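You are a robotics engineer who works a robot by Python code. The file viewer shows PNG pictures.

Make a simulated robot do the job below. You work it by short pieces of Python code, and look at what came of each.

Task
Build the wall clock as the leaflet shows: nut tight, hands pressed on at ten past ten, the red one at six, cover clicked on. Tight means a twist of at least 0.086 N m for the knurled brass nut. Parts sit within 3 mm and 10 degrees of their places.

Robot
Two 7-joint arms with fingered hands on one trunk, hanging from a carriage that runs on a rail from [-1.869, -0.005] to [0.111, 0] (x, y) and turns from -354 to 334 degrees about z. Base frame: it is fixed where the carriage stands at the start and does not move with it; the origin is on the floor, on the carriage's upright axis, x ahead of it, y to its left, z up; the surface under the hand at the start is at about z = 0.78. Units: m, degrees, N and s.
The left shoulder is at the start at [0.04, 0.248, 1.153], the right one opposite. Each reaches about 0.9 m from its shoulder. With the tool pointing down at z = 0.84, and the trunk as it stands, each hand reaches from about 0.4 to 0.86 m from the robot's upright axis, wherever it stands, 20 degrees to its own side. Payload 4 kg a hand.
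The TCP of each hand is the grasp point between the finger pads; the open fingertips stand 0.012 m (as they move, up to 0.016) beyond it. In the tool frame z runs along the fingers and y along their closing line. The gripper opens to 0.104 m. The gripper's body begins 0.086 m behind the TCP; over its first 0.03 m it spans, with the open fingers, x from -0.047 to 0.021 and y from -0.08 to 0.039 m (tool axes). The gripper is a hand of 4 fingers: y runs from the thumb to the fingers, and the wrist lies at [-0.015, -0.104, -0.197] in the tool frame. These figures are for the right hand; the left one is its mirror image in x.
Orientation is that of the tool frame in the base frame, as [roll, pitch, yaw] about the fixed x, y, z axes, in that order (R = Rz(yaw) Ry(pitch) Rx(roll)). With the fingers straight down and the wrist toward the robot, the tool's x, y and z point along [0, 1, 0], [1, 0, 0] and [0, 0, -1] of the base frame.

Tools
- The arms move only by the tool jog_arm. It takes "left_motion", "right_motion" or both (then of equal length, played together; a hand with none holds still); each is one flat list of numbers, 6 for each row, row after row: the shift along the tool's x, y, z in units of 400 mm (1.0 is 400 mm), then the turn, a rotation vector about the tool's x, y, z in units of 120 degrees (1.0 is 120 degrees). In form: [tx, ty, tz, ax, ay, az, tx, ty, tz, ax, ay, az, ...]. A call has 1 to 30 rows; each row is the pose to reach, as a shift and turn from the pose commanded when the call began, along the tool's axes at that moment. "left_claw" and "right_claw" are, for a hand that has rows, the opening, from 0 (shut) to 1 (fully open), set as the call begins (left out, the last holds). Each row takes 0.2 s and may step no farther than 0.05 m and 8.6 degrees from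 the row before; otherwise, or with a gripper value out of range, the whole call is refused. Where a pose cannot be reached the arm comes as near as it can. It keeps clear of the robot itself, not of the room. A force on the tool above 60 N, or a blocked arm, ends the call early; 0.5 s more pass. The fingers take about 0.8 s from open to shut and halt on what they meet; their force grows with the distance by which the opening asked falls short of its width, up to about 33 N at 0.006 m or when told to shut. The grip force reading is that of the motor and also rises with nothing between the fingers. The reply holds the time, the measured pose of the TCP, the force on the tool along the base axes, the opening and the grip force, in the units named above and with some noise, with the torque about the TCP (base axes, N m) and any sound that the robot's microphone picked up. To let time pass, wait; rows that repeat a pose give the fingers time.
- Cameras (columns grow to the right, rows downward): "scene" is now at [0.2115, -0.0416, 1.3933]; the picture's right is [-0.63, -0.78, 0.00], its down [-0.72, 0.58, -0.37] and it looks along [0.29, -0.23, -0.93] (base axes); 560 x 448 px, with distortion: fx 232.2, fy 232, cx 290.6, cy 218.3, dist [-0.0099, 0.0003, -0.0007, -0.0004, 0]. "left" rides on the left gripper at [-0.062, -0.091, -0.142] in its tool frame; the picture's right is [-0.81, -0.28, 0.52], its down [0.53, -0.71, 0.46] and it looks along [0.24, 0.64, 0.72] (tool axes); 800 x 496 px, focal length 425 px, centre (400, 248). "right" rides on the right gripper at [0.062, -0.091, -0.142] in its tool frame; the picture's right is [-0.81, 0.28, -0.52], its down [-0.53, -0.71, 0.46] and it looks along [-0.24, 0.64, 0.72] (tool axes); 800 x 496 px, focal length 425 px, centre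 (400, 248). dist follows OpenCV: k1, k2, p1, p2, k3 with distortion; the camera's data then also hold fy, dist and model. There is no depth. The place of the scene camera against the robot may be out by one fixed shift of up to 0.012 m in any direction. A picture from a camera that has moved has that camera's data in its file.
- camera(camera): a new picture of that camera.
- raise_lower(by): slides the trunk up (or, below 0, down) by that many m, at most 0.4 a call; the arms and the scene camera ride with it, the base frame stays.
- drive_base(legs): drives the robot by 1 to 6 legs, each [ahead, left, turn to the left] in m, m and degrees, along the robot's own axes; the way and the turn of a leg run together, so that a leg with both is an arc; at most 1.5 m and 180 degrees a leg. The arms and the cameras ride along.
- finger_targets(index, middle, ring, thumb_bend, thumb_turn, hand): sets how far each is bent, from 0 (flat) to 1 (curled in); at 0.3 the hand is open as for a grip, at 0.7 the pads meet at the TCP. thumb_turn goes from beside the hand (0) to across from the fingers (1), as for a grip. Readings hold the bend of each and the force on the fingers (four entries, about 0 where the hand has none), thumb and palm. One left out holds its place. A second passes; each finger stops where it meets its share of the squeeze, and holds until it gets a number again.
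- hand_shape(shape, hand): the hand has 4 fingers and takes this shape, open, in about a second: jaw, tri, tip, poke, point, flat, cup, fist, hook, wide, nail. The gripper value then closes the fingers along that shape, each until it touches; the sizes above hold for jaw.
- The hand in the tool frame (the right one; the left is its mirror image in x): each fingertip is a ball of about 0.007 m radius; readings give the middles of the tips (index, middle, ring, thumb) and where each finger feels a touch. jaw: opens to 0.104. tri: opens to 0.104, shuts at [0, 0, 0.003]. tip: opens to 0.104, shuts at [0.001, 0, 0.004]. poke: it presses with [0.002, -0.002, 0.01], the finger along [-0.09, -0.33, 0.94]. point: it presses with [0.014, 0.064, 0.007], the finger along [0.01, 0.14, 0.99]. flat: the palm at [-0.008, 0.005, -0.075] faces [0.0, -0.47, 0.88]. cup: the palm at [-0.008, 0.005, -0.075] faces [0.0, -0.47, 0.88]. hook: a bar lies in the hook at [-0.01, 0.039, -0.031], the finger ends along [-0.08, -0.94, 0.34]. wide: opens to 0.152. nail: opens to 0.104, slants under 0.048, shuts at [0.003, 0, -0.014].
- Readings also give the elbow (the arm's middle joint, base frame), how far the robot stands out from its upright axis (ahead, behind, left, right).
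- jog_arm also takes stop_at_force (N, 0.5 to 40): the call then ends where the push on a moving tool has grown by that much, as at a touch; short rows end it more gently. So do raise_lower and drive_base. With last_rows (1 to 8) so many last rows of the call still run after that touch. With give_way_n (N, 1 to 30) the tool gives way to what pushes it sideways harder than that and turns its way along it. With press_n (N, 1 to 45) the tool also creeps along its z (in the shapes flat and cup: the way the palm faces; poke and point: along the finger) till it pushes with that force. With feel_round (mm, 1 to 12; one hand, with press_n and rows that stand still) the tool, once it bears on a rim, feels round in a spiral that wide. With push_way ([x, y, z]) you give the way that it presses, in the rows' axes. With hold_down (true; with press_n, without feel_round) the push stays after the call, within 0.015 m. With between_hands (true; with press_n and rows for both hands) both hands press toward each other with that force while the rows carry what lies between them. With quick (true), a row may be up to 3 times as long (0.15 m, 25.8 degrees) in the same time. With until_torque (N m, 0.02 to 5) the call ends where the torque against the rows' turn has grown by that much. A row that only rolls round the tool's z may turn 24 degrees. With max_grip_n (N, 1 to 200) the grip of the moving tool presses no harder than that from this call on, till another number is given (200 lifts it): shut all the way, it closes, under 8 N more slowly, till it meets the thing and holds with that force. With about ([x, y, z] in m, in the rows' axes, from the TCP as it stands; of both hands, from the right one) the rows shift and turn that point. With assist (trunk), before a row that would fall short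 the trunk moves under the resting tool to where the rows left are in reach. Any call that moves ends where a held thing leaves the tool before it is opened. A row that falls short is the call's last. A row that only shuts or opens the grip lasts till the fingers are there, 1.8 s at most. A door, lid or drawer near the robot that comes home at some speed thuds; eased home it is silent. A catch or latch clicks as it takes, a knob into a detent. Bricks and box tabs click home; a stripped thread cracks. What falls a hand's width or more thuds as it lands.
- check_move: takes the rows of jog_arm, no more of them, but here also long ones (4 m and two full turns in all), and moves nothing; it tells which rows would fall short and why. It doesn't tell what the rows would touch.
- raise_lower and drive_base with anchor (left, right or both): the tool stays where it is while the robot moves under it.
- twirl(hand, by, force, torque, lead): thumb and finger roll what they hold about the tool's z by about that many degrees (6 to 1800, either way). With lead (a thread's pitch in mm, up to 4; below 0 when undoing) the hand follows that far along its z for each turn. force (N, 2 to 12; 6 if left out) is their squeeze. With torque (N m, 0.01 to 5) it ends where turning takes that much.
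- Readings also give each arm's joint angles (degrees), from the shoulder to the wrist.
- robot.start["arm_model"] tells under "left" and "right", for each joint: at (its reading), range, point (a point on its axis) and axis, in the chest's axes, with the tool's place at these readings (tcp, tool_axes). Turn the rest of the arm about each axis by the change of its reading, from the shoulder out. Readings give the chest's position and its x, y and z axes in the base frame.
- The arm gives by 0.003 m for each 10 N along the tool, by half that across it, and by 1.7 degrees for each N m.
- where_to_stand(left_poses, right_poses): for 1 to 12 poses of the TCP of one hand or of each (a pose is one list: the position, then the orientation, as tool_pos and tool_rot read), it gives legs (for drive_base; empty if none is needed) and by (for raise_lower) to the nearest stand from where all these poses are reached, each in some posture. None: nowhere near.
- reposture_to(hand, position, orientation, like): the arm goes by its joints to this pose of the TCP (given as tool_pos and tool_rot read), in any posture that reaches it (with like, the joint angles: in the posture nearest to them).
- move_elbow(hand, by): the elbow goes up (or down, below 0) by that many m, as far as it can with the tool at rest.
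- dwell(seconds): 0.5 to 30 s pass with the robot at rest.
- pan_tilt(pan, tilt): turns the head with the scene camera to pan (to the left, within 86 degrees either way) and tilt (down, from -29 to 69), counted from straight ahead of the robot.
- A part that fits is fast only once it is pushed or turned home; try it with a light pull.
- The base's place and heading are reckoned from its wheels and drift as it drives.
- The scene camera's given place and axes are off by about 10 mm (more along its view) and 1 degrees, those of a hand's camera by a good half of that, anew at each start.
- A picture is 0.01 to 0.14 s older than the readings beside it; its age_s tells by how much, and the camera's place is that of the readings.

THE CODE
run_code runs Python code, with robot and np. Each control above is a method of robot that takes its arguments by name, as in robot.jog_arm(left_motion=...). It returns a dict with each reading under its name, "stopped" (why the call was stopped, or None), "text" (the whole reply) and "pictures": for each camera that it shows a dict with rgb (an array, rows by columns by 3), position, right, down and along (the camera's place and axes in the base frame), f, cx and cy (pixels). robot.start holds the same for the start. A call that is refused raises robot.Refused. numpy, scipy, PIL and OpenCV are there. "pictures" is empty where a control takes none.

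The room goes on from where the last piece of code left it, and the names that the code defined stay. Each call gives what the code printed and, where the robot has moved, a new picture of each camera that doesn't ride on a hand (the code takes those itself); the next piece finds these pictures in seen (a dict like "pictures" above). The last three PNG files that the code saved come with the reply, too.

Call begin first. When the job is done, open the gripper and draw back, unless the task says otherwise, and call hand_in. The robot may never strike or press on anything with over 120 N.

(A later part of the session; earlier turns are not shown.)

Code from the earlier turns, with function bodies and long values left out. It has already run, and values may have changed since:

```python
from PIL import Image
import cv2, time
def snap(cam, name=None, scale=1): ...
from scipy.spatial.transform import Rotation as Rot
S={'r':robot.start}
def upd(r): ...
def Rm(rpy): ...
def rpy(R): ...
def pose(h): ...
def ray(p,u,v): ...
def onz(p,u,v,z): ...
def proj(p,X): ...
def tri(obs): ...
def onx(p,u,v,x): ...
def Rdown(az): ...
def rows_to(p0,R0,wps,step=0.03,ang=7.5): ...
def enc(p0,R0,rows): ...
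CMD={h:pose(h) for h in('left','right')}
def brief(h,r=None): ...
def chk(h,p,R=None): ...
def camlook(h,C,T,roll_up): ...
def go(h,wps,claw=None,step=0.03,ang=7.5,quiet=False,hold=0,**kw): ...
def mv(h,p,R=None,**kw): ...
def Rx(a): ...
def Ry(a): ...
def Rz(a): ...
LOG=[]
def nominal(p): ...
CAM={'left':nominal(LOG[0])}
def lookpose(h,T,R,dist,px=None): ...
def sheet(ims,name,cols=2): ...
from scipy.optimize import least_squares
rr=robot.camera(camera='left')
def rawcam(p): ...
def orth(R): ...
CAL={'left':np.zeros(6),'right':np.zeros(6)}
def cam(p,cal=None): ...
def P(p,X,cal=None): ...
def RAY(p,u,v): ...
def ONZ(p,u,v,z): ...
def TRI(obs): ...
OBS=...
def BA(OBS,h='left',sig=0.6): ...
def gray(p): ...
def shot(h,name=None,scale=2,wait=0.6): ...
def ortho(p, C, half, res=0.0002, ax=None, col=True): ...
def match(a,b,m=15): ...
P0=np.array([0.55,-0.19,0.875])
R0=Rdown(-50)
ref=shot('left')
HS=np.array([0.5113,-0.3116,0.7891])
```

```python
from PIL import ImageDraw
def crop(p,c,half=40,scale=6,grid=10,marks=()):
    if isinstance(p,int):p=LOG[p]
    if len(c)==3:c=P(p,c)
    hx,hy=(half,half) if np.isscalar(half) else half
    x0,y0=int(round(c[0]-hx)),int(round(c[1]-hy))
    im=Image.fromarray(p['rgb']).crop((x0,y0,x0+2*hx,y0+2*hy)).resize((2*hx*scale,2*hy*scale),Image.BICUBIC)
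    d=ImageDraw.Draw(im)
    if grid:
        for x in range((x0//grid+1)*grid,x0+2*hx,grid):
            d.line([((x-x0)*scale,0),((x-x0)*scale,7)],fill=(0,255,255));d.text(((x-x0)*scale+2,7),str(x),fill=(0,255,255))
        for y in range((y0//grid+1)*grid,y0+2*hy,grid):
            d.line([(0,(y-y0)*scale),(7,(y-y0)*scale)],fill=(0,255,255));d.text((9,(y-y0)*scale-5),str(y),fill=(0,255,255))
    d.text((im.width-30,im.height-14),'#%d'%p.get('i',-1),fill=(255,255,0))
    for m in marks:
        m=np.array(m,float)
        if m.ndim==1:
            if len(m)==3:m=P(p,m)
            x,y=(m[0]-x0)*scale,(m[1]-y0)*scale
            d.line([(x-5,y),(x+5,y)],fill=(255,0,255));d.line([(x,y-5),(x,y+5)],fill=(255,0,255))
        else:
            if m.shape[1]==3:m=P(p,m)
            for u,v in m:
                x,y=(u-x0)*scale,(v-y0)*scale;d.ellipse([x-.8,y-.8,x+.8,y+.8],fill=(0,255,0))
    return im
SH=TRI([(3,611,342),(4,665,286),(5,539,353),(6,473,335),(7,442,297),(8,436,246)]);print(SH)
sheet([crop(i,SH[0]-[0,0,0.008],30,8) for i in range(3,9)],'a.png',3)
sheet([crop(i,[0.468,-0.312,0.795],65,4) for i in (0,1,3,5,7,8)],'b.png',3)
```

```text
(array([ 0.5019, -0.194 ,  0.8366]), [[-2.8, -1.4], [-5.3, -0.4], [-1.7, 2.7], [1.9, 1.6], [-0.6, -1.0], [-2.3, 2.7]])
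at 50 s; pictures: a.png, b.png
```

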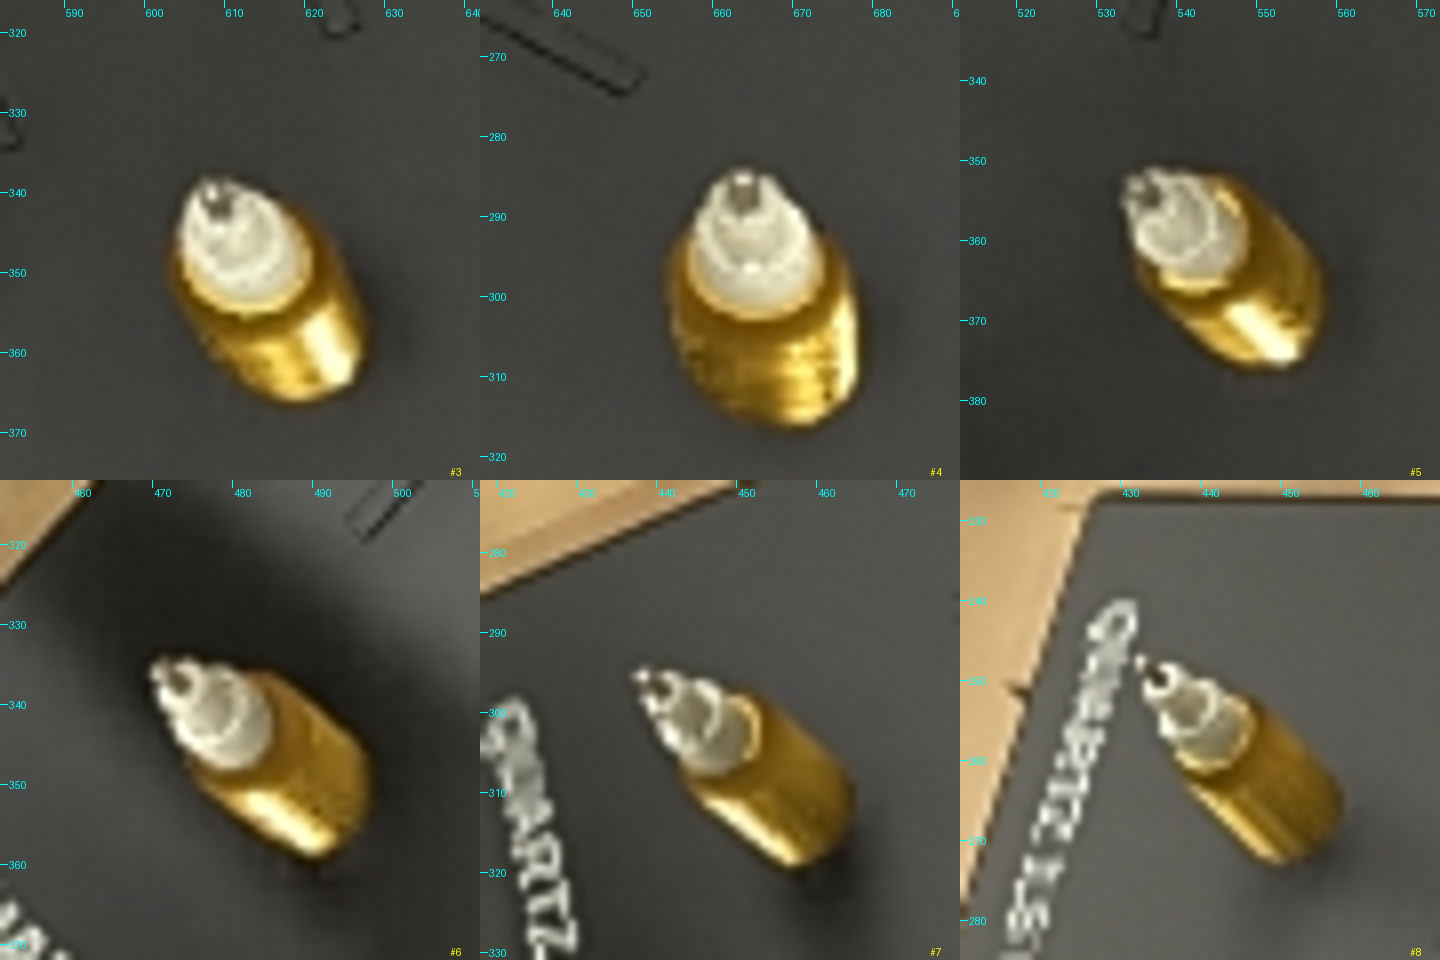

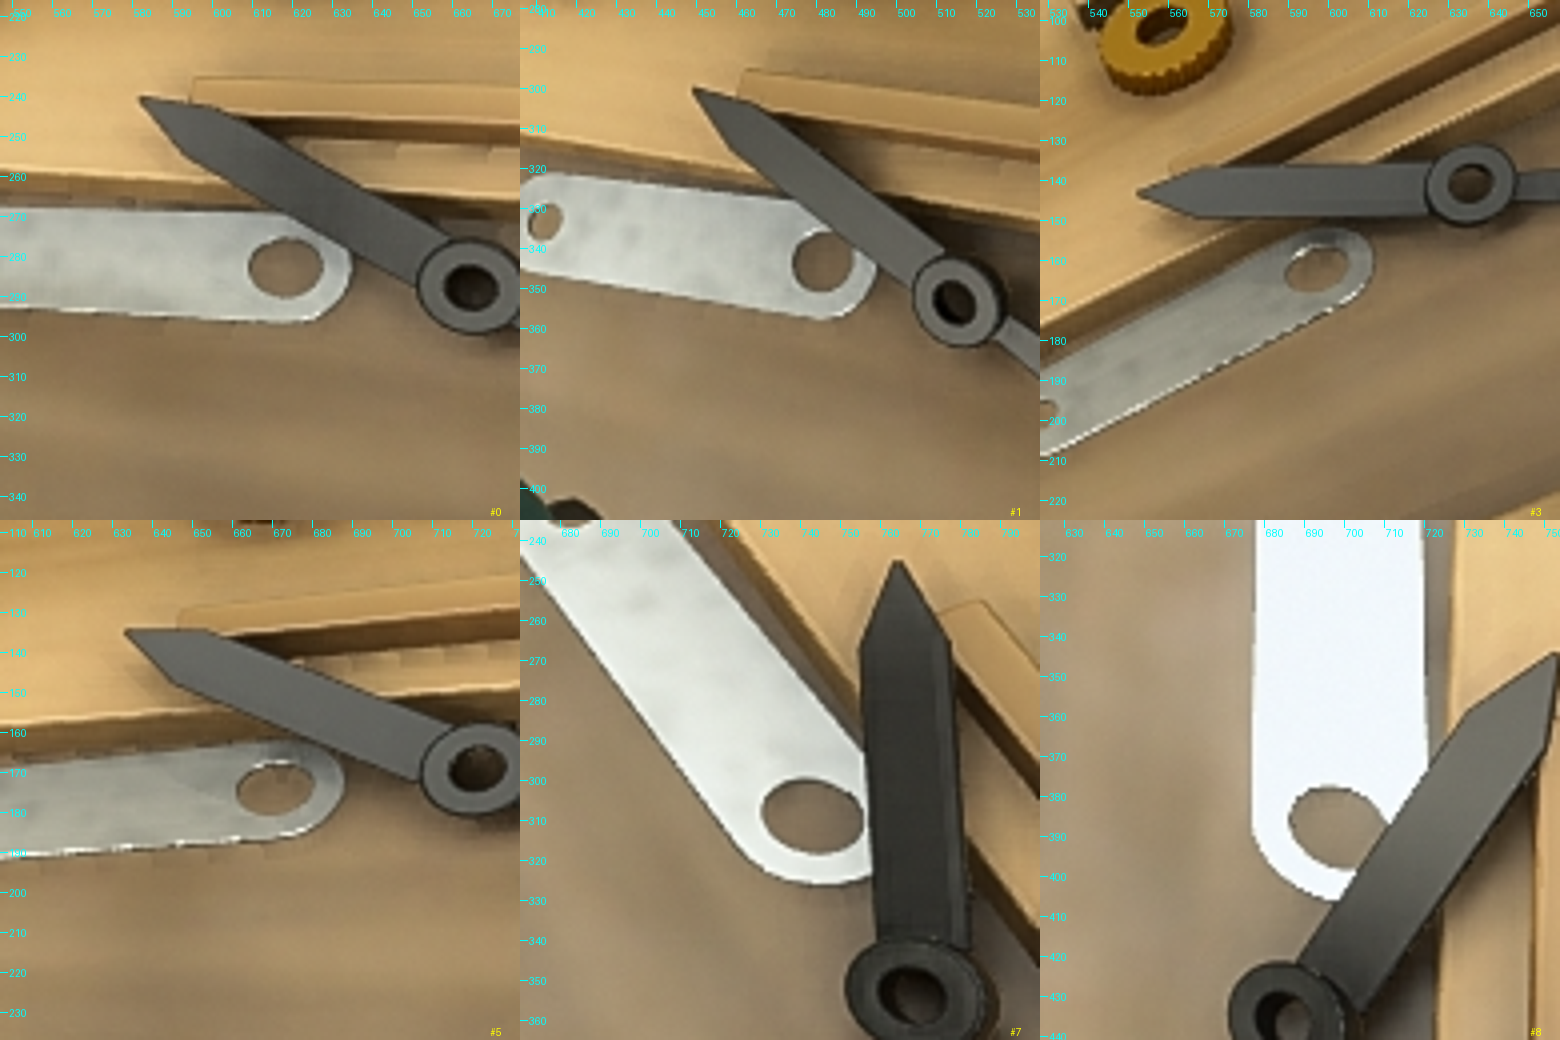

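```python
mv('left',[0.66,-0.05,0.98],Rdown(-30))
q=shot('right');CAM['right']=nominal(q);print(CAM['right'])
CAM['left']=nominal(ref);print(CAM['left'])
def Robs(az,p,roll=0,h='right'):
    a,b=np.radians([az,p])
    z=np.array([np.cos(b)*np.cos(a),np.cos(b)*np.sin(a),-np.sin(b)]);x=np.array([-np.sin(b)*np.cos(a),-np.sin(b)*np.sin(a),-np.cos(b)])
    if h=='left':x=-x
    return np.array([x,np.cross(z,x),z]).T@Rz(roll)
T=[0.42,-0.29,0.79]
for az,pp in((-90,90),(-90,60),(-90,35),(-60,35),(-30,35),(0,35)):
    R=Robs(az,pp);Pp=lookpose('right',T,R,0.2,(200,250));print(az,pp,Pp,'cam',Pp+R@CAM['right'][0],'wrist',Pp+R@[-.015,-.104,-.197]);chk('right',Pp,R)
```

```text
left t 52.1 pos [0.6621, -0.0507, 0.9816] rot [180.0, 0.1, 59.8] F [-0.6, -0.2, 0.5] T [0.01, 0.02, 0.0] w 0.1042 ff 0.1 stopped: None
["left joints allow a turn about the tool's z of: [150.0, -160.0]"]
(array([ 0.0612, -0.0929, -0.1409]), array([[-0.811 , -0.5326, -0.2419],
       [ 0.2752, -0.7122,  0.6457],
       [-0.5162,  0.4572,  0.7242]]))
(array([-0.0635, -0.0912, -0.1419]), array([[-0.8114,  0.5315,  0.2433],
       [-0.2747, -0.7141,  0.6439],
       [ 0.516 ,  0.4557,  0.7253]]))
-90 90 [ 0.4201 -0.3761  0.8245] cam [ 0.3272 -0.3149  0.9654] wrist [ 0.3161 -0.3911  1.0215]
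every row is in reach
right fingertips at the last pose, as now bent (base frame): [[0.479, -0.369, 0.822], [0.48, -0.386, 0.821], [0.48, -0.403, 0.825], [0.362, -0.375, 0.823]]
-90 60 [ 0.4201 -0.3473  0.8629] cam [ 0.3272 -0.2239  0.9544] wrist [ 0.3161 -0.2618  1.041 ]
right hand would fall short: row 1 (row 1: joint 1, 2 at its end (1 is at the shoulder); short by 0.042 m and 3.0 degrees; another posture of the arm reaches the last pose; with assist the robot looks for a place from which the rows are in reach)
right fingertips at the last pose, as now bent (base frame): [[0.479, -0.343, 0.858], [0.48, -0.358, 0.866], [0.48, -0.371, 0.878], [0.362, -0.347, 0.862]]
-90 35 [ 0.4201 -0.3111  0.8803] cam [ 0.3272 -0.1606  0.911 ] wrist [ 0.3161 -0.1583  1.0056]
right hand would fall short: row 1 (row 1: joint 1, 2 at its end (1 is at the shoulder); short by 0.098 m and 15.0 degrees; another posture of the arm reaches the last pose; with assist the robot looks for a place from which the rows are in reach)
right fingertips at the last pose, as now bent (base frame): [[0.479, -0.309, 0.874], [0.48, -0.32, 0.888], [0.48, -0.326, 0.904], [0.362, -0.312, 0.88]]
-60 35 [ 0.4306 -0.3082  0.8803] cam [ 0.2749 -0.2243  0.911 ] wrist [ 0.2642 -0.2279  1.0056]
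right hand would fall short: row 1 (row 1: joint 1, 2 at its end (1 is at the shoulder); short by 0.053 m and 9.0 degrees; another posture of the arm reaches the last pose; with assist the robot looks for a place from which the rows are in reach)
right fingertips at the last pose, as now bent (base frame): [[0.481, -0.278, 0.874], [0.487, -0.286, 0.888], [0.49, -0.292, 0.904], [0.381, -0.338, 0.88]]
-30 35 [ 0.4383 -0.3005  0.8803] cam [ 0.2615 -0.3056  0.911 ] wrist [ 0.254  -0.3141  1.0056]
every row is in reach
right fingertips at the last pose, as now bent (base frame): [[0.467, -0.249, 0.874], [0.477, -0.253, 0.888], [0.482, -0.257, 0.904], [0.411, -0.352, 0.88]]
0 35 [ 0.4411 -0.2899  0.8803] cam [ 0.2906 -0.3828  0.911 ] wrist [ 0.2883 -0.3939  1.0056]
every row is in reach
right fingertips at the last pose, as now bent (base frame): [[0.441, -0.231, 0.874], [0.451, -0.23, 0.888], [0.458, -0.23, 0.904], [0.443, -0.348, 0.88]]
at 53 s; pictures: scene
```

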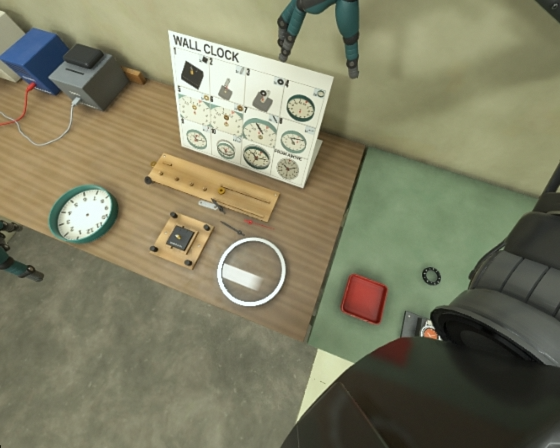

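```python
def go(h,wps,claw=None,step=0.03,ang=7.5,quiet=False,hold=0,**kw):
    p0,R0=CMD[h]
    rows=rows_to(p0,R0,wps,step,ang)
    rows+= [rows[-1]]*hold
    r=None
    while rows:
        ch,rows=rows[:30],rows[30:]
        p0,R0=CMD[h]
        a={h+'_motion':enc(p0,R0,ch)}
        if claw is not None:a[h+'_claw']=claw
        r=upd(robot.jog_arm(**a,**kw))
        pm,Rmm=pose(h)
        extra=[l for l in r['text'].split('\n') if not any(l.startswith(k) for k in('t:','left_','right_','trunk travel','robot x','stands out','chest','head pan','left joints allow','right joints allow'))]
        if extra: print('  !!',extra)
        short='out of reach' in r['text']
        if r['stopped'] or 'press_n' in kw or 'give_way_n' in kw or short:
            CMD[h]=(pm,Rmm)
            if r['stopped'] or short: break
        else:
            CMD[h]=ch[-1]
    if not quiet: brief(h,r)
    return r
CMD['right']=pose('right')
mv('right',[0.38,-0.33,1.10],Rdown(0))
R=Robs(-25,35);Pp=lookpose('right',[0.39,-0.29,0.79],R,0.17,(200,250));print(Pp)
mv('right',Pp+[0,0,0.08],R)
mv('right',Pp,R)
q=shot('right','a.png');print(q['i'],q['position'],S['r']['right_elbow'],q['q'])
```

```text
right t 54.8 pos [0.379, -0.331, 1.0989] rot [-179.9, 0.1, 89.8] F [-1.0, 0.6, 0.6] T [-0.02, 0.0, -0.01] w 0.1035 ff 0.0 stopped: None
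[ 0.4326 -0.2944  0.8622]
right t 57.8 pos [0.4327, -0.2948, 0.9417] rot [179.7, 55.1, 154.5] F [-0.2, -0.3, -0.3] T [-0.01, 0.0, -0.01] w 0.1035 ff 0.1 stopped: None
  !! ['right hand out of reach, approached as far as the arm can: row 3 (row 3: joint 1, 2 at its end (1 is at the shoulder); short by 0.01 m and 0.0 degrees)']
right t 58.9 pos [0.4333, -0.2935, 0.8703] rot [179.7, 55.1, 154.5] F [-1.1, 0.2, -0.1] T [0.01, -0.01, -0.03] w 0.1035 ff 0.2 stopped: None
18 [ 0.2546 -0.3124  0.9006] [0.0632, -0.5074, 1.2311] [-66.6, 146.6, 38.7, 123.0, -19.3, -31.8, 59.4]
at 60 s; pictures: scene, a.png
```

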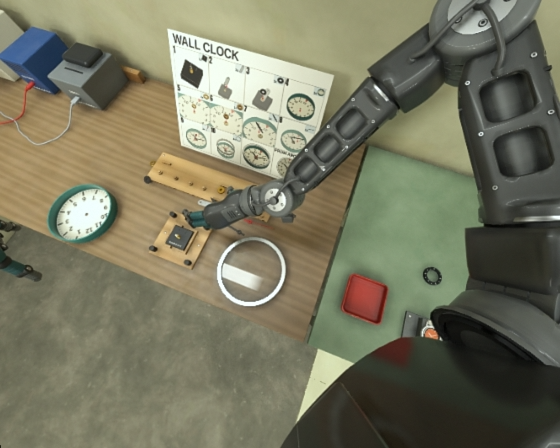

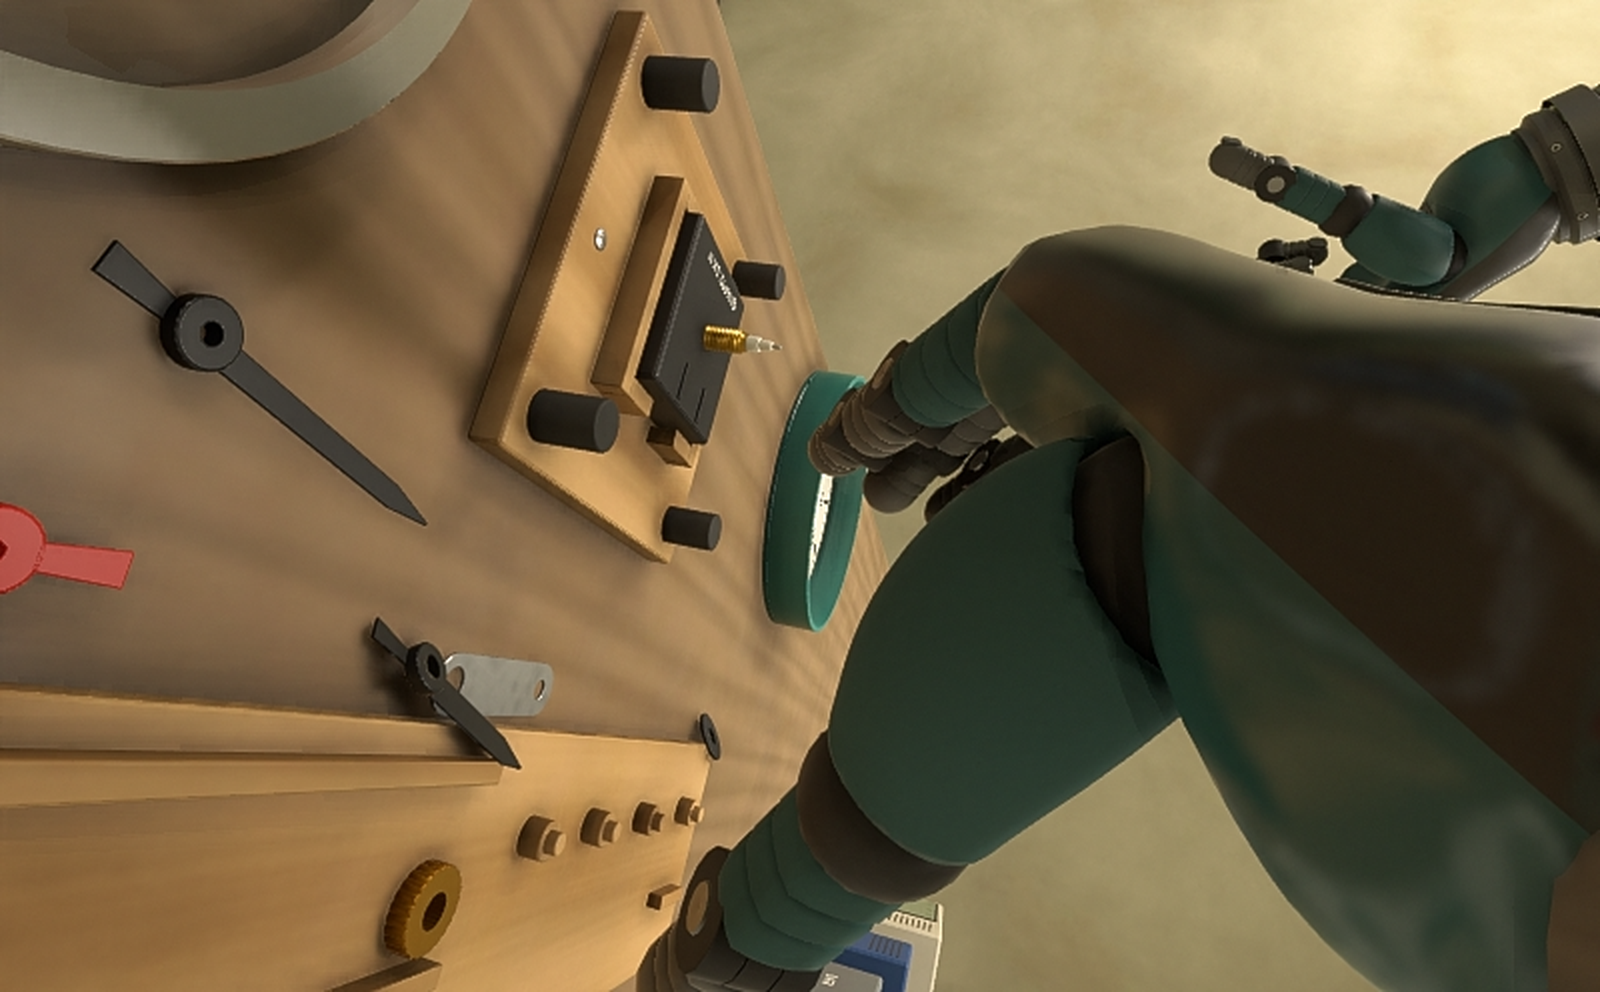

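```python
def rotcrop(*a,**k): return crop(*a,**k).rotate(90,expand=True)
q18=LOG[18]
a=[rotcrop(q18,(103,168),50,5),rotcrop(q18,(218,340),50,5),rotcrop(q18,(368,171),25,10)]
R=Robs(-25,35)
mv('right',[0.405,-0.32,0.875],R)
q=shot('right','b.png');print(q['i'])
a.append(rotcrop(q,[0.36,-0.303,0.79],50,5))
mv('right',[0.50,-0.27,0.88],R)
q=shot('right','c.png');print(q['i'])
a.append(rotcrop(q,[0.455,-0.305,0.795],50,5));a.append(rotcrop(q,[0.502,-0.194,0.825],31,8))
sheet(a,'a.png',3)
```

```text
right t 60.4 pos [0.4038, -0.3197, 0.8763] rot [179.8, 55.1, 155.3] F [-0.6, 0.5, -0.9] T [-0.07, -0.01, -0.01] w 0.1035 ff 0.1 stopped: None
19
  !! ['right hand out of reach, approached as far as the arm can: row 2 (row 2: joint 1, 2 at its end (1 is at the shoulder); short by 0.004 m and 0.0 degrees)']
right t 61.9 pos [0.4483, -0.2994, 0.8801] rot [179.9, 55.0, 155.2] F [0.3, -0.6, -0.3] T [0.0, 0.01, 0.0] w 0.1035 ff 0.0 stopped: None
20
at 63 s; pictures: scene, b.png, c.png, a.png
```

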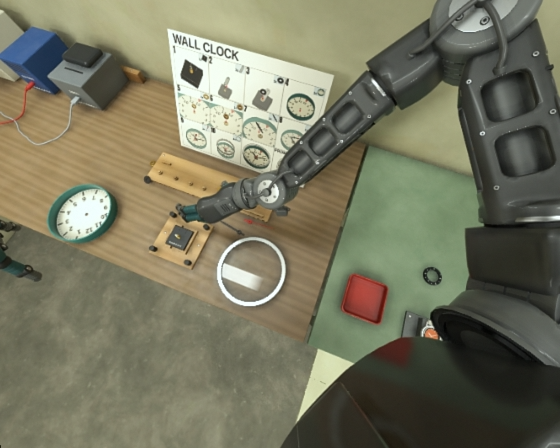

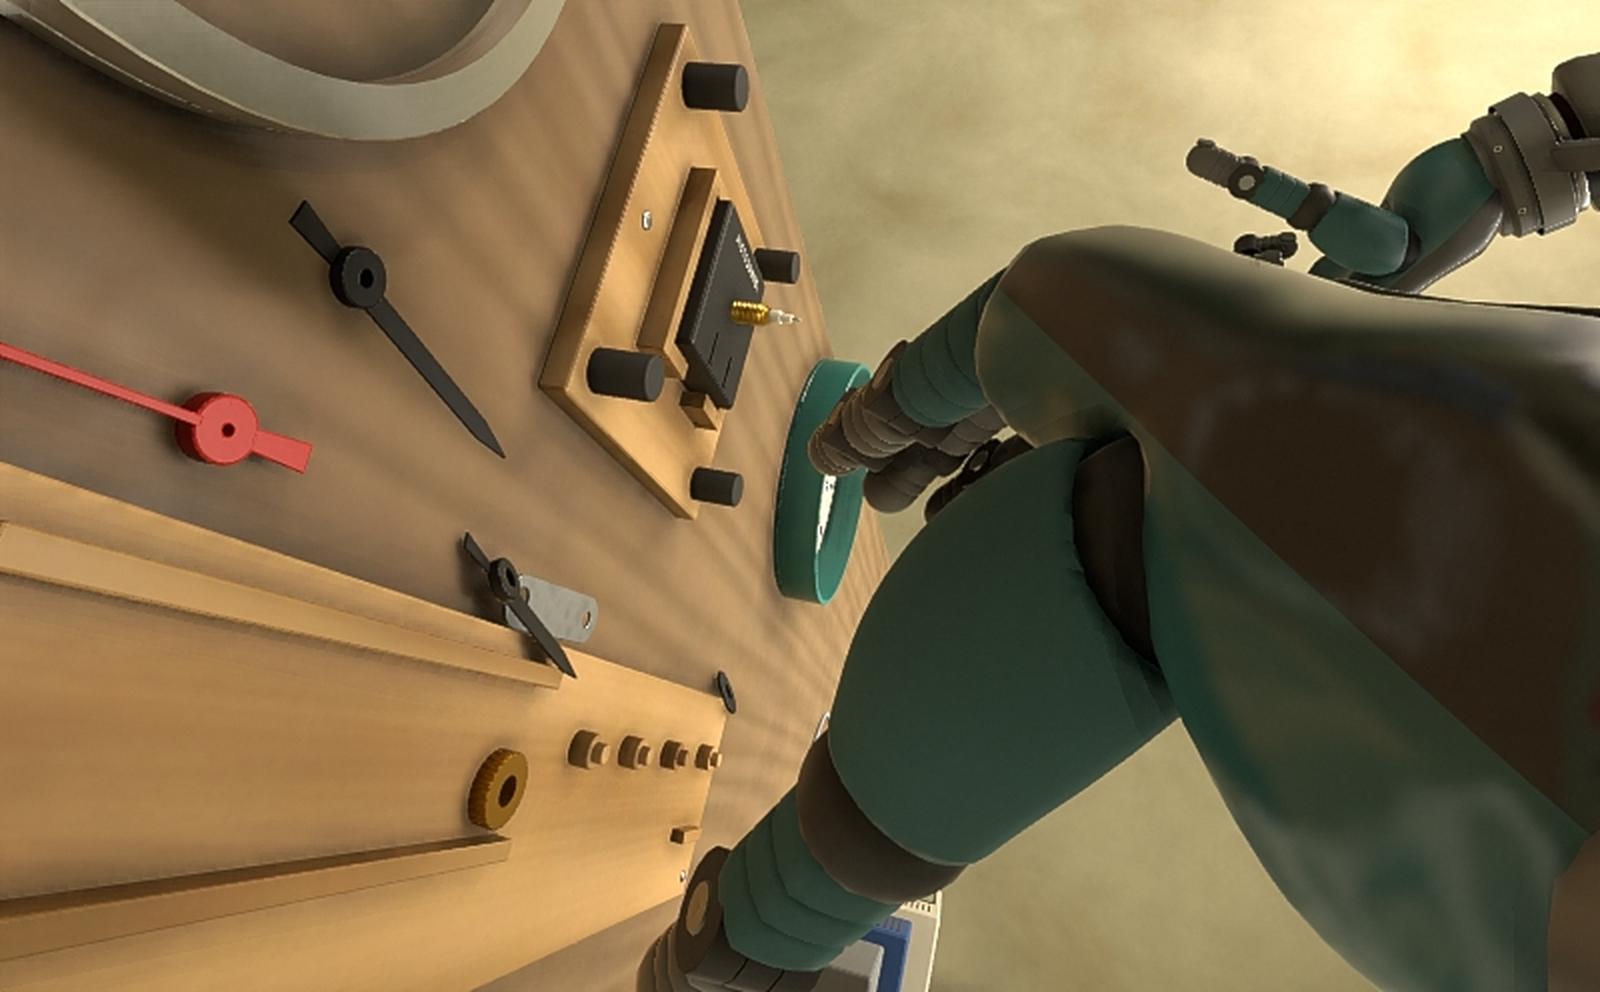

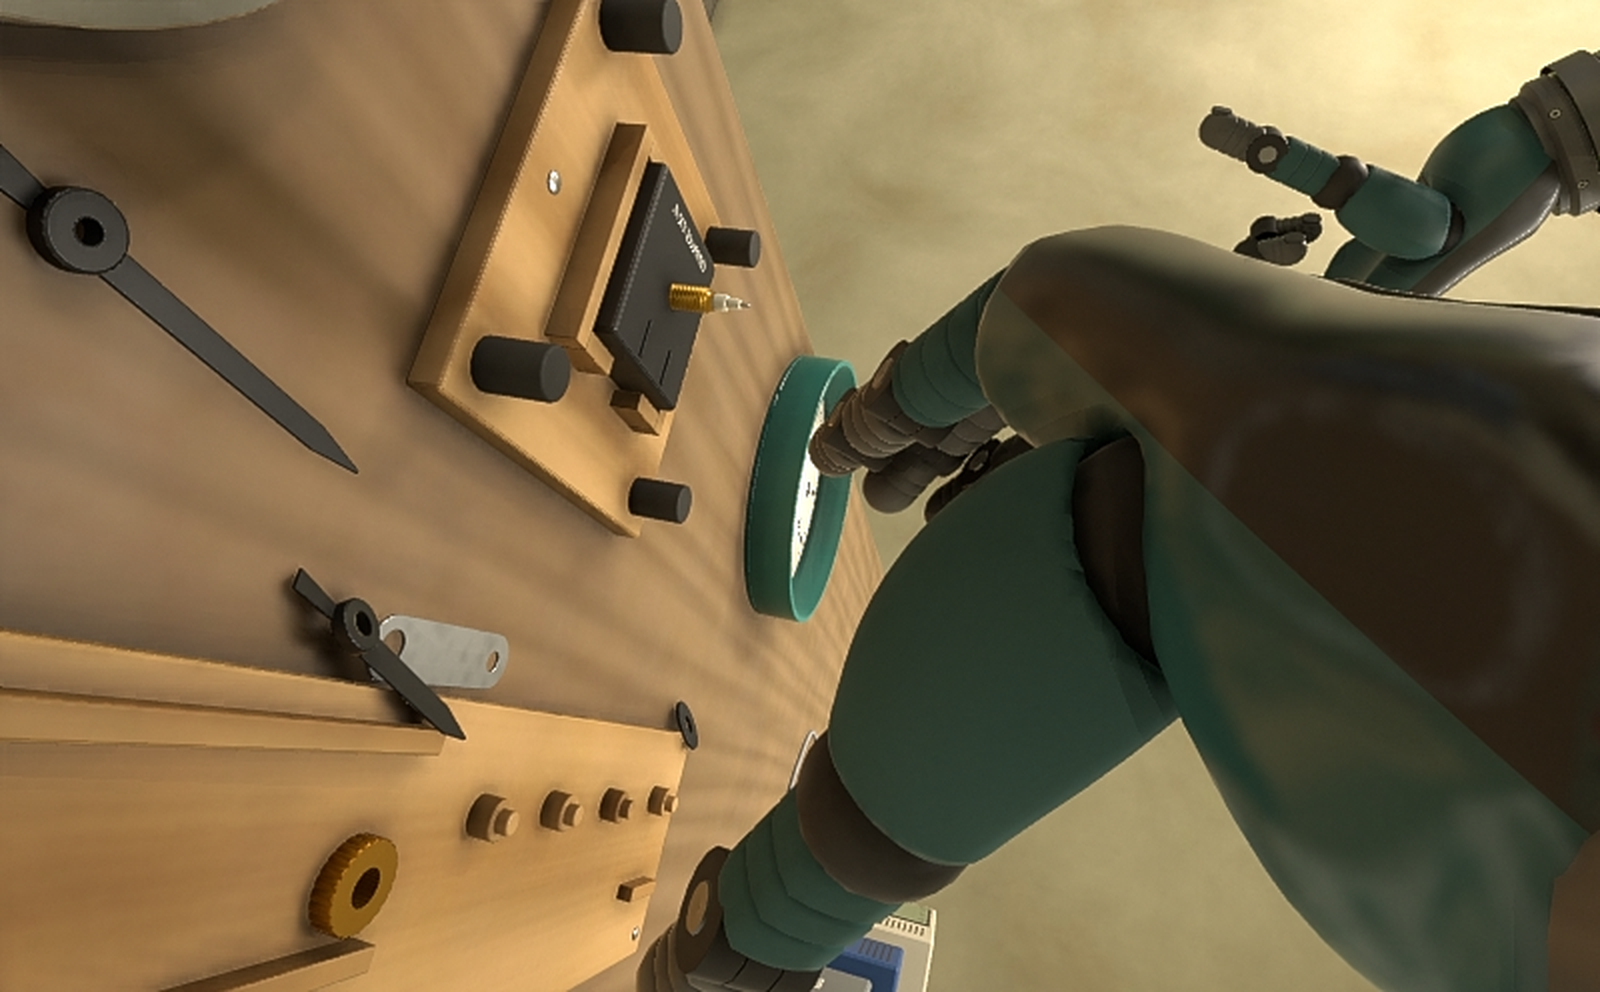

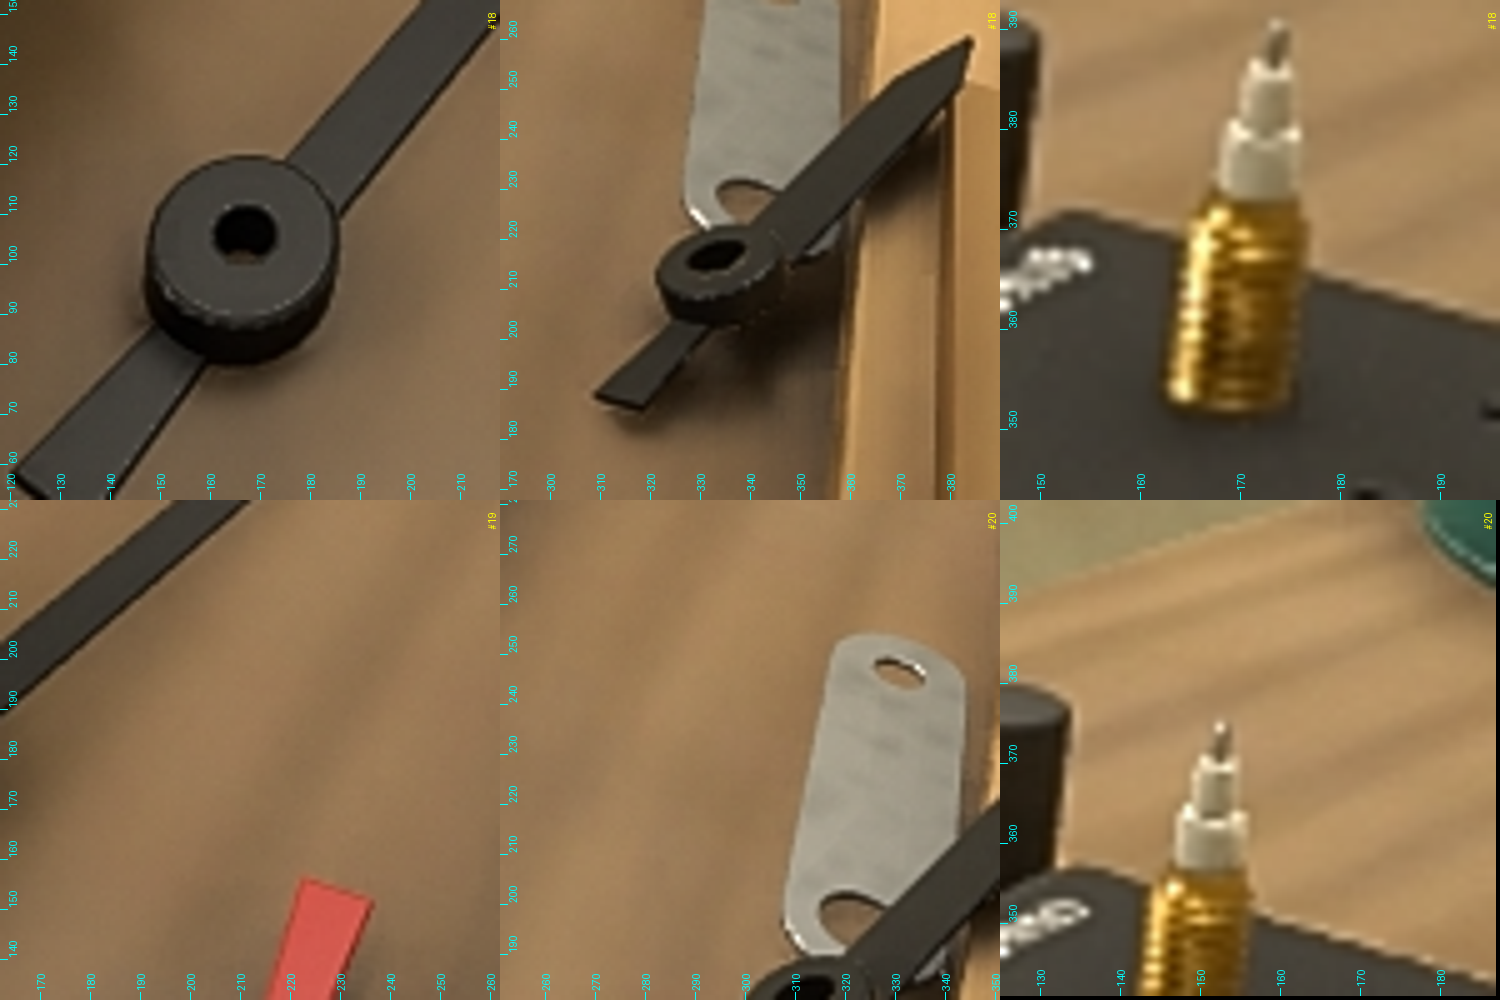

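```python
mv('right',[0.43,-0.30,0.95],R)
r=upd(robot.move_elbow(hand='right',by=-0.12));print(r['right_elbow'],r['right_joint angles'],r['stopped'])
CMD['right']=pose('right')
ims=[]
def view(h,T,R,dist,px=None,via=0.0):
    Pp=lookpose(h,T,R,dist,px)
    if via: mv(h,Pp+[0,0,via],R,quiet=True)
    mv(h,Pp,R,quiet=True);q=shot(h);print(q['i'],q['tp'],q['q'],S['r'][h+'_elbow']);ims.append(Image.fromarray(q['rgb']));return q
view('right',[0.47,-0.24,0.80],Robs(-10,30),0.17,(220,200),via=0.05)
view('right',[0.47,-0.24,0.80],Robs(20,35),0.19,(220,250))
view('right',[0.47,-0.24,0.79],Rdown(30),0.27)
view('right',[0.47,-0.24,0.79],Rdown(0),0.27)
sheet(ims,'a.png')
```

```text
right t 63.6 pos [0.4298, -0.2997, 0.9499] rot [-179.3, 54.8, 155.4] F [-0.4, 0.1, 0.1] T [-0.04, 0.01, 0.01] w 0.1035 ff 0.1 stopped: None
[0.0048, -0.5359, 1.2281] [-65.4, 134.2, 52.4, 127.6, 13.6, -25.6, 24.4] None
  !! ['right hand out of reach, approached as far as the arm can: row 3 (row 3: joint 1, 2 at its end (1 is at the shoulder); short by 0.008 m and 1.0 degrees)']
  !! ['right hand out of reach, approached as far as the arm can: row 1 (row 1: joint 1, 2 at its end (1 is at the shoulder); short by 0.023 m and 2.0 degrees)']
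21 [ 0.4852 -0.266   0.933 ] [-66.5, 146.7, 48.3, 115.4, -19.6, -16.5, 55.5] [0.0667, -0.508, 1.2379]
  !! ['right hand out of reach, approached as far as the arm can: row 1 (row 1: joint 1, 2 at its end (1 is at the shoulder); short by 0.011 m and 5.0 degrees)']
22 [ 0.4861 -0.2638  0.9309] [-67.0, 146.3, 48.4, 114.7, -25.1, -14.3, 59.5] [0.0672, -0.5083, 1.2357]
  !! ['right hand out of reach, approached as far as the arm can: row 4 (row 4: joint 1, 2 at its end (1 is at the shoulder); short by 0.004 m and 4.0 degrees)']
23 [ 0.4815 -0.2844  0.9169] [-65.9, 146.9, 50.9, 111.2, 35.1, -12.4, 25.6] [0.0656, -0.5044, 1.2423]
  !! ['right hand out of reach, approached as far as the arm can: row 8 (row 8: joint 1, 2 at its end (1 is at the shoulder); short by 0.004 m and 7.0 degrees)']
24 [ 0.4515 -0.3041  0.9005] [-66.3, 146.7, 54.2, 112.6, 54.0, -33.4, 53.7] [0.067, -0.5036, 1.2378]
at 72 s; pictures: scene, a.png
```

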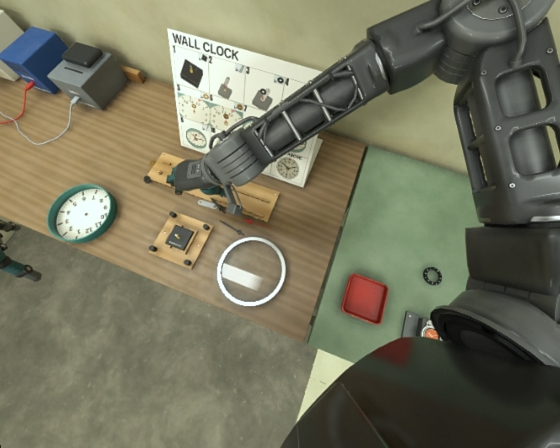

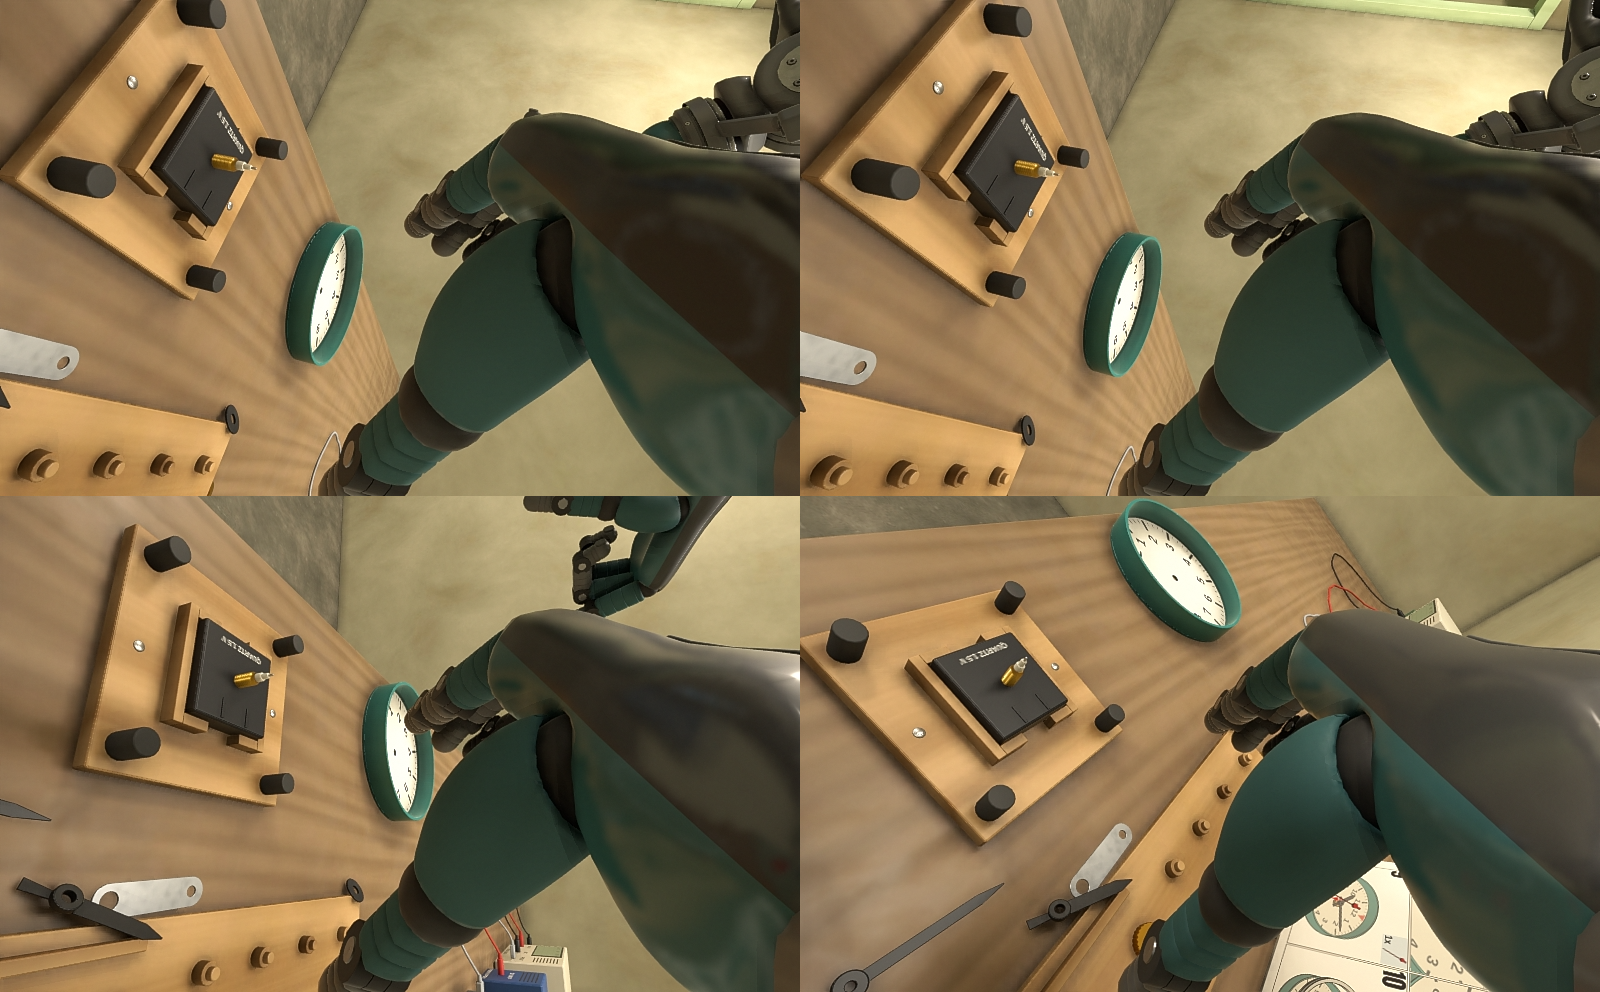

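```python
AM=robot.start['arm_model']
def chest():
    r=S['r'];return np.array(r['chest position']),orth(np.array(r['chest axes']).T)
def FK(h,q,ch=None):
    m=AM[h];c,Rc=ch or chest()
    R=np.eye(3);t=np.zeros(3);pts=[];axs=[]
    for i in range(7):
        a=np.array(m['axis'][i]);a=a/np.linalg.norm(a);p=np.array(m['point'][i])
        pts.append(c+Rc@(R@p+t));axs.append(Rc@R@a)
        Ri=Rot.from_rotvec(a*np.radians(q[i]-m['at'][i])).as_matrix()
        t=t+R@(p-Ri@p);R=R@Ri
    return c+Rc@(R@np.array(m['tcp'])+t),Rc@R@orth(np.array(m['tool_axes']).T),np.array(pts),np.array(axs)
for h in('left','right'):
    f=FK(h,S['r'][h+'_joint angles']);print(f[0],rpy(f[1]),S['r'][h+'_tool_pos'],S['r'][h+'_tool_rot'],f[2][3],S['r'][h+'_elbow'])
def IK(h,p,R,q0,ch=None,w=0.02):
    rg=np.array(AM[h]['range']);mid=rg.mean(1);hw=(rg[:,1]-rg[:,0])/2
    def f(q):
        a,B,_,_=FK(h,q,ch)
        return np.r_[(a-p)*1000,np.degrees(Rot.from_matrix(B@R.T).as_rotvec())*3,w*10*((q-mid)/hw)**3]
    s=least_squares(f,np.clip(q0,rg[:,0]+1,rg[:,1]-1),bounds=(rg[:,0],rg[:,1]),max_nfev=150)
    return s.x,np.linalg.norm(s.fun[:6])
def IKs(h,p,R,n=12,ch=None):
    rg=np.array(AM[h]['range']);rs=np.random.RandomState(0);out=[]
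    for k in range(n):
        q,e=IK(h,np.array(p),R,rs.uniform(rg[:,0],rg[:,1])*0.8,ch,w=0.3)
        if e<3 and not any(np.abs(q-o).max()<15 for o in out):
            out.append(q);print('  ',q.round(0),'err',round(e,1),'elbow',FK(h,q,ch)[2][3],'margin',np.minimum(q-rg[:,0],rg[:,1]-q).min().round(0))
    return out
print(chest())
for pp,R in(([0.45,-0.30,0.95],Rdown(0)),([0.45,-0.30,0.86],Robs(0,30)),([0.45,-0.2,0.85],Rdown(0)),([0.4,-0.2,0.85],Rdown(90))):
    print(pp);IKs('right',pp,R)
```

```text
[ 0.6632 -0.051   0.982 ] [179.9273   0.2528  59.8265] [0.6621, -0.0503, 0.9824] [180.0, 0.1, 59.8] [0.4462 0.3415 1.1886] [0.4474, 0.3425, 1.1869]
[ 0.4527 -0.305   0.9004] [173.6602  10.571  106.4012] [0.4515, -0.3041, 0.9005] [173.6, 10.6, 106.5] [ 0.0683 -0.5048  1.2404] [0.067, -0.5036, 1.2378]
(array([ 0.0008, -0.    ,  1.1424]), array([[ 0.8694,  0.4941,  0.    ],
       [-0.4941,  0.8694,  0.    ],
       [ 0.    ,  0.    ,  1.    ]]))
[0.45, -0.3, 0.95]
   [ 83.  38. -81. 110.  61. -69.  45.] err 0.0 elbow [ 0.0629 -0.5234  1.113 ] margin 34.0
   [  98.   38.  -98.  110. -113.   59. -130.] err 0.0 elbow [ 0.0622 -0.5235  1.1748] margin 34.0
[0.45, -0.3, 0.86]
   [ 47.  50. -66. 109. -83.  28.  70.] err 0.0 elbow [-0.0449 -0.5231  0.9948] margin 35.0
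   [  28.   40.  -42.  109.   84.  -43. -109.] err 0.0 elbow [-0.0558 -0.4735  0.9218] margin 35.0
[0.45, -0.2, 0.85]
   [  89.   24. -104.  109. -131.   59. -110.] err 0.0 elbow [ 0.1284 -0.4799  1.1321] margin 33.0
   [ 70.  26. -84. 109.  41. -71.  57.] err 0.0 elbow [ 0.1079 -0.4757  1.0398] margin 35.0
[0.4, -0.2, 0.85]
   [ 79.  27. -90.  92. -68.  65. 117.] err 0.0 elbow [ 0.1141 -0.4852  1.0838] margin 50.0
   [ 68.  25. -76.  92. 101. -74. -60.] err 0.0 elbow [ 0.106  -0.4742  1.0328] margin 41.0
at 72 s; pictures: none, as the robot has not moved
```

```python
mv('right',[0.42,-0.29,1.08],Rdown(0))
q0=np.array(S['r']['right_joint angles']);print(q0)
q1,e=IK('right',np.array([0.42,-0.25,1.08]),Rdown(0),np.array([83,38,-81,110,61,-69,45.]),w=0.3);print(q1,e)
for s in np.linspace(0,1,9):
    f=FK('right',q0+(q1-q0)*s);print(round(s,2),f[0],f[2][3],f[2][5])
```

```text
right t 74.0 pos [0.4207, -0.2921, 1.0795] rot [-180.0, -0.1, 90.1] F [0.2, 0.0, 0.1] T [0.0, 0.0, -0.01] w 0.1035 ff 0.1 stopped: None
[-47.9 143.9  64.2 111.5  95.7 -51.6  46.2]
[105.5377  35.2502 -85.0155 112.8881  78.6921 -73.8305  51.9474] 0.009530563609669555
0.0 [ 0.4212 -0.2922  1.079 ] [ 0.017  -0.4889  1.3196] [ 0.3172 -0.3085  1.2764]
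0.12 [ 0.3722 -0.4669  1.1351] [-0.0911 -0.5015  1.3313] [ 0.2542 -0.4294  1.3214]
0.25 [ 0.2927 -0.5808  1.156 ] [-0.1807 -0.5085  1.2945] [ 0.1696 -0.5235  1.3338]
0.38 [ 0.2428 -0.6279  1.1302] [-0.2279 -0.5178  1.225 ] [ 0.11   -0.5815  1.3042]
0.5 [ 0.2548 -0.6131  1.0889] [-0.2209 -0.5327  1.1505] [ 0.1086 -0.5995  1.2577]
0.62 [ 0.3138 -0.5448  1.0679] [-0.1651 -0.5493  1.1006] [ 0.1623 -0.5722  1.2303]
0.75 [ 0.3772 -0.4388  1.0741] [-0.0804 -0.5581  1.0959] [ 0.2368 -0.4974  1.2381]
0.88 [ 0.4127 -0.3265  1.0848] [ 0.0058 -0.5481  1.1403] [ 0.2931 -0.3853  1.2645]
1.0 [ 0.42 -0.25  1.08] [ 0.0689 -0.511   1.2212] [ 0.3156 -0.265   1.2773]
at 74 s; pictures: scene
```

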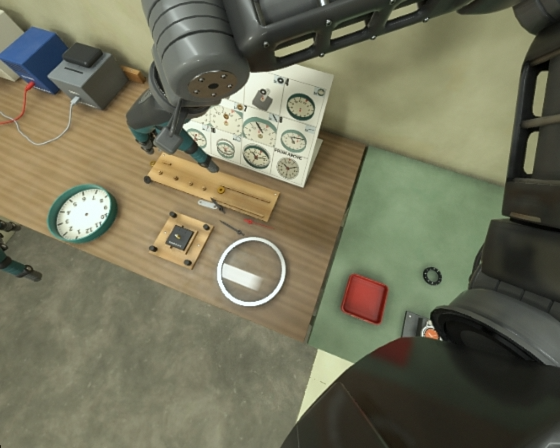

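```python
mv('right',[0.42,-0.27,1.10],Rdown(0),quiet=True)
mv('left',[0.60,-0.02,1.05],Rdown(-30),quiet=True)
r=upd(robot.drive_base(legs=[[0,0,45]]));print(r['stopped'],r['robot x, y, heading'])
pr_,Rr_=pose('right')
q1,e=IK('right',pr_,Rr_,q1,w=0.3);print(q1,e)
try:
    r=upd(robot.reposture_to(hand='right',position=[float(x) for x in pr_],orientation=[float(x) for x in rpy(Rr_)],like=[float(x) for x in q1]))
    print(r['text'])
except robot.Refused as ex: print('refused',ex)
```

```text
None [-0.0006, 0.0004, 14.8]
[106.1606  37.4812 -83.7386 111.1019  81.3846 -74.2696  47.5983] 0.00908124499220535
refused it found no way there; nothing moved
at 78 s; pictures: scene
```

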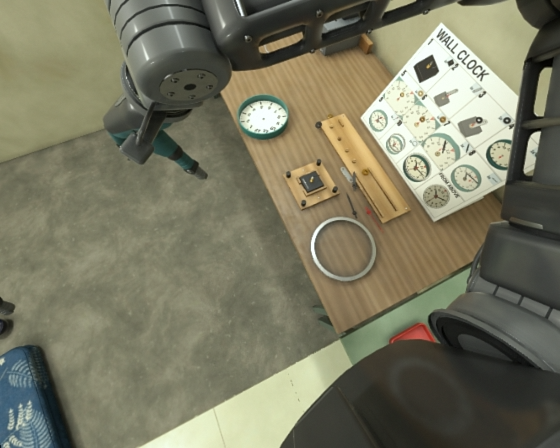

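```python
def repo(h,q):
    p,R,_,_=FK(h,q)
    try:
        r=upd(robot.reposture_to(hand=h,position=[float(x) for x in p],orientation=[float(x) for x in rpy(R)],like=[float(x) for x in q]))
        print(r['stopped'],r[h+'_tool_pos'],r[h+'_joint angles']);CMD[h]=pose(h);return True
    except robot.Refused as ex: print('refused',ex);return False
q0=np.array(S['r']['right_joint angles'])
for s in (0.25,0.5,0.75,1): print(FK('right',q0+(q1-q0)*s)[0])
for s in (0.25,0.5,0.75,1):
    if not repo('right',q0+(q1-q0)*s): break
```

```text
[ 0.6099 -0.2016  1.1863]
[ 0.6092 -0.2731  1.1178]
[ 0.5846 -0.0725  1.0926]
[0.4893 0.1005 1.0994]
None [0.6101, -0.201, 1.1865] [-8.9, 119.0, 29.2, 110.8, 93.7, -58.6, 47.6]
None [0.6097, -0.2757, 1.1171] [29.8, 92.0, -8.8, 111.0, 89.4, -63.6, 47.9]
None [0.5858, -0.0738, 1.0943] [73.7, 66.6, -53.3, 111.1, 87.6, -66.1, 48.1]
None [0.4901, 0.101, 1.0989] [103.9, 37.1, -81.1, 111.0, 80.2, -76.1, 47.4]
at 87 s; pictures: scene
```

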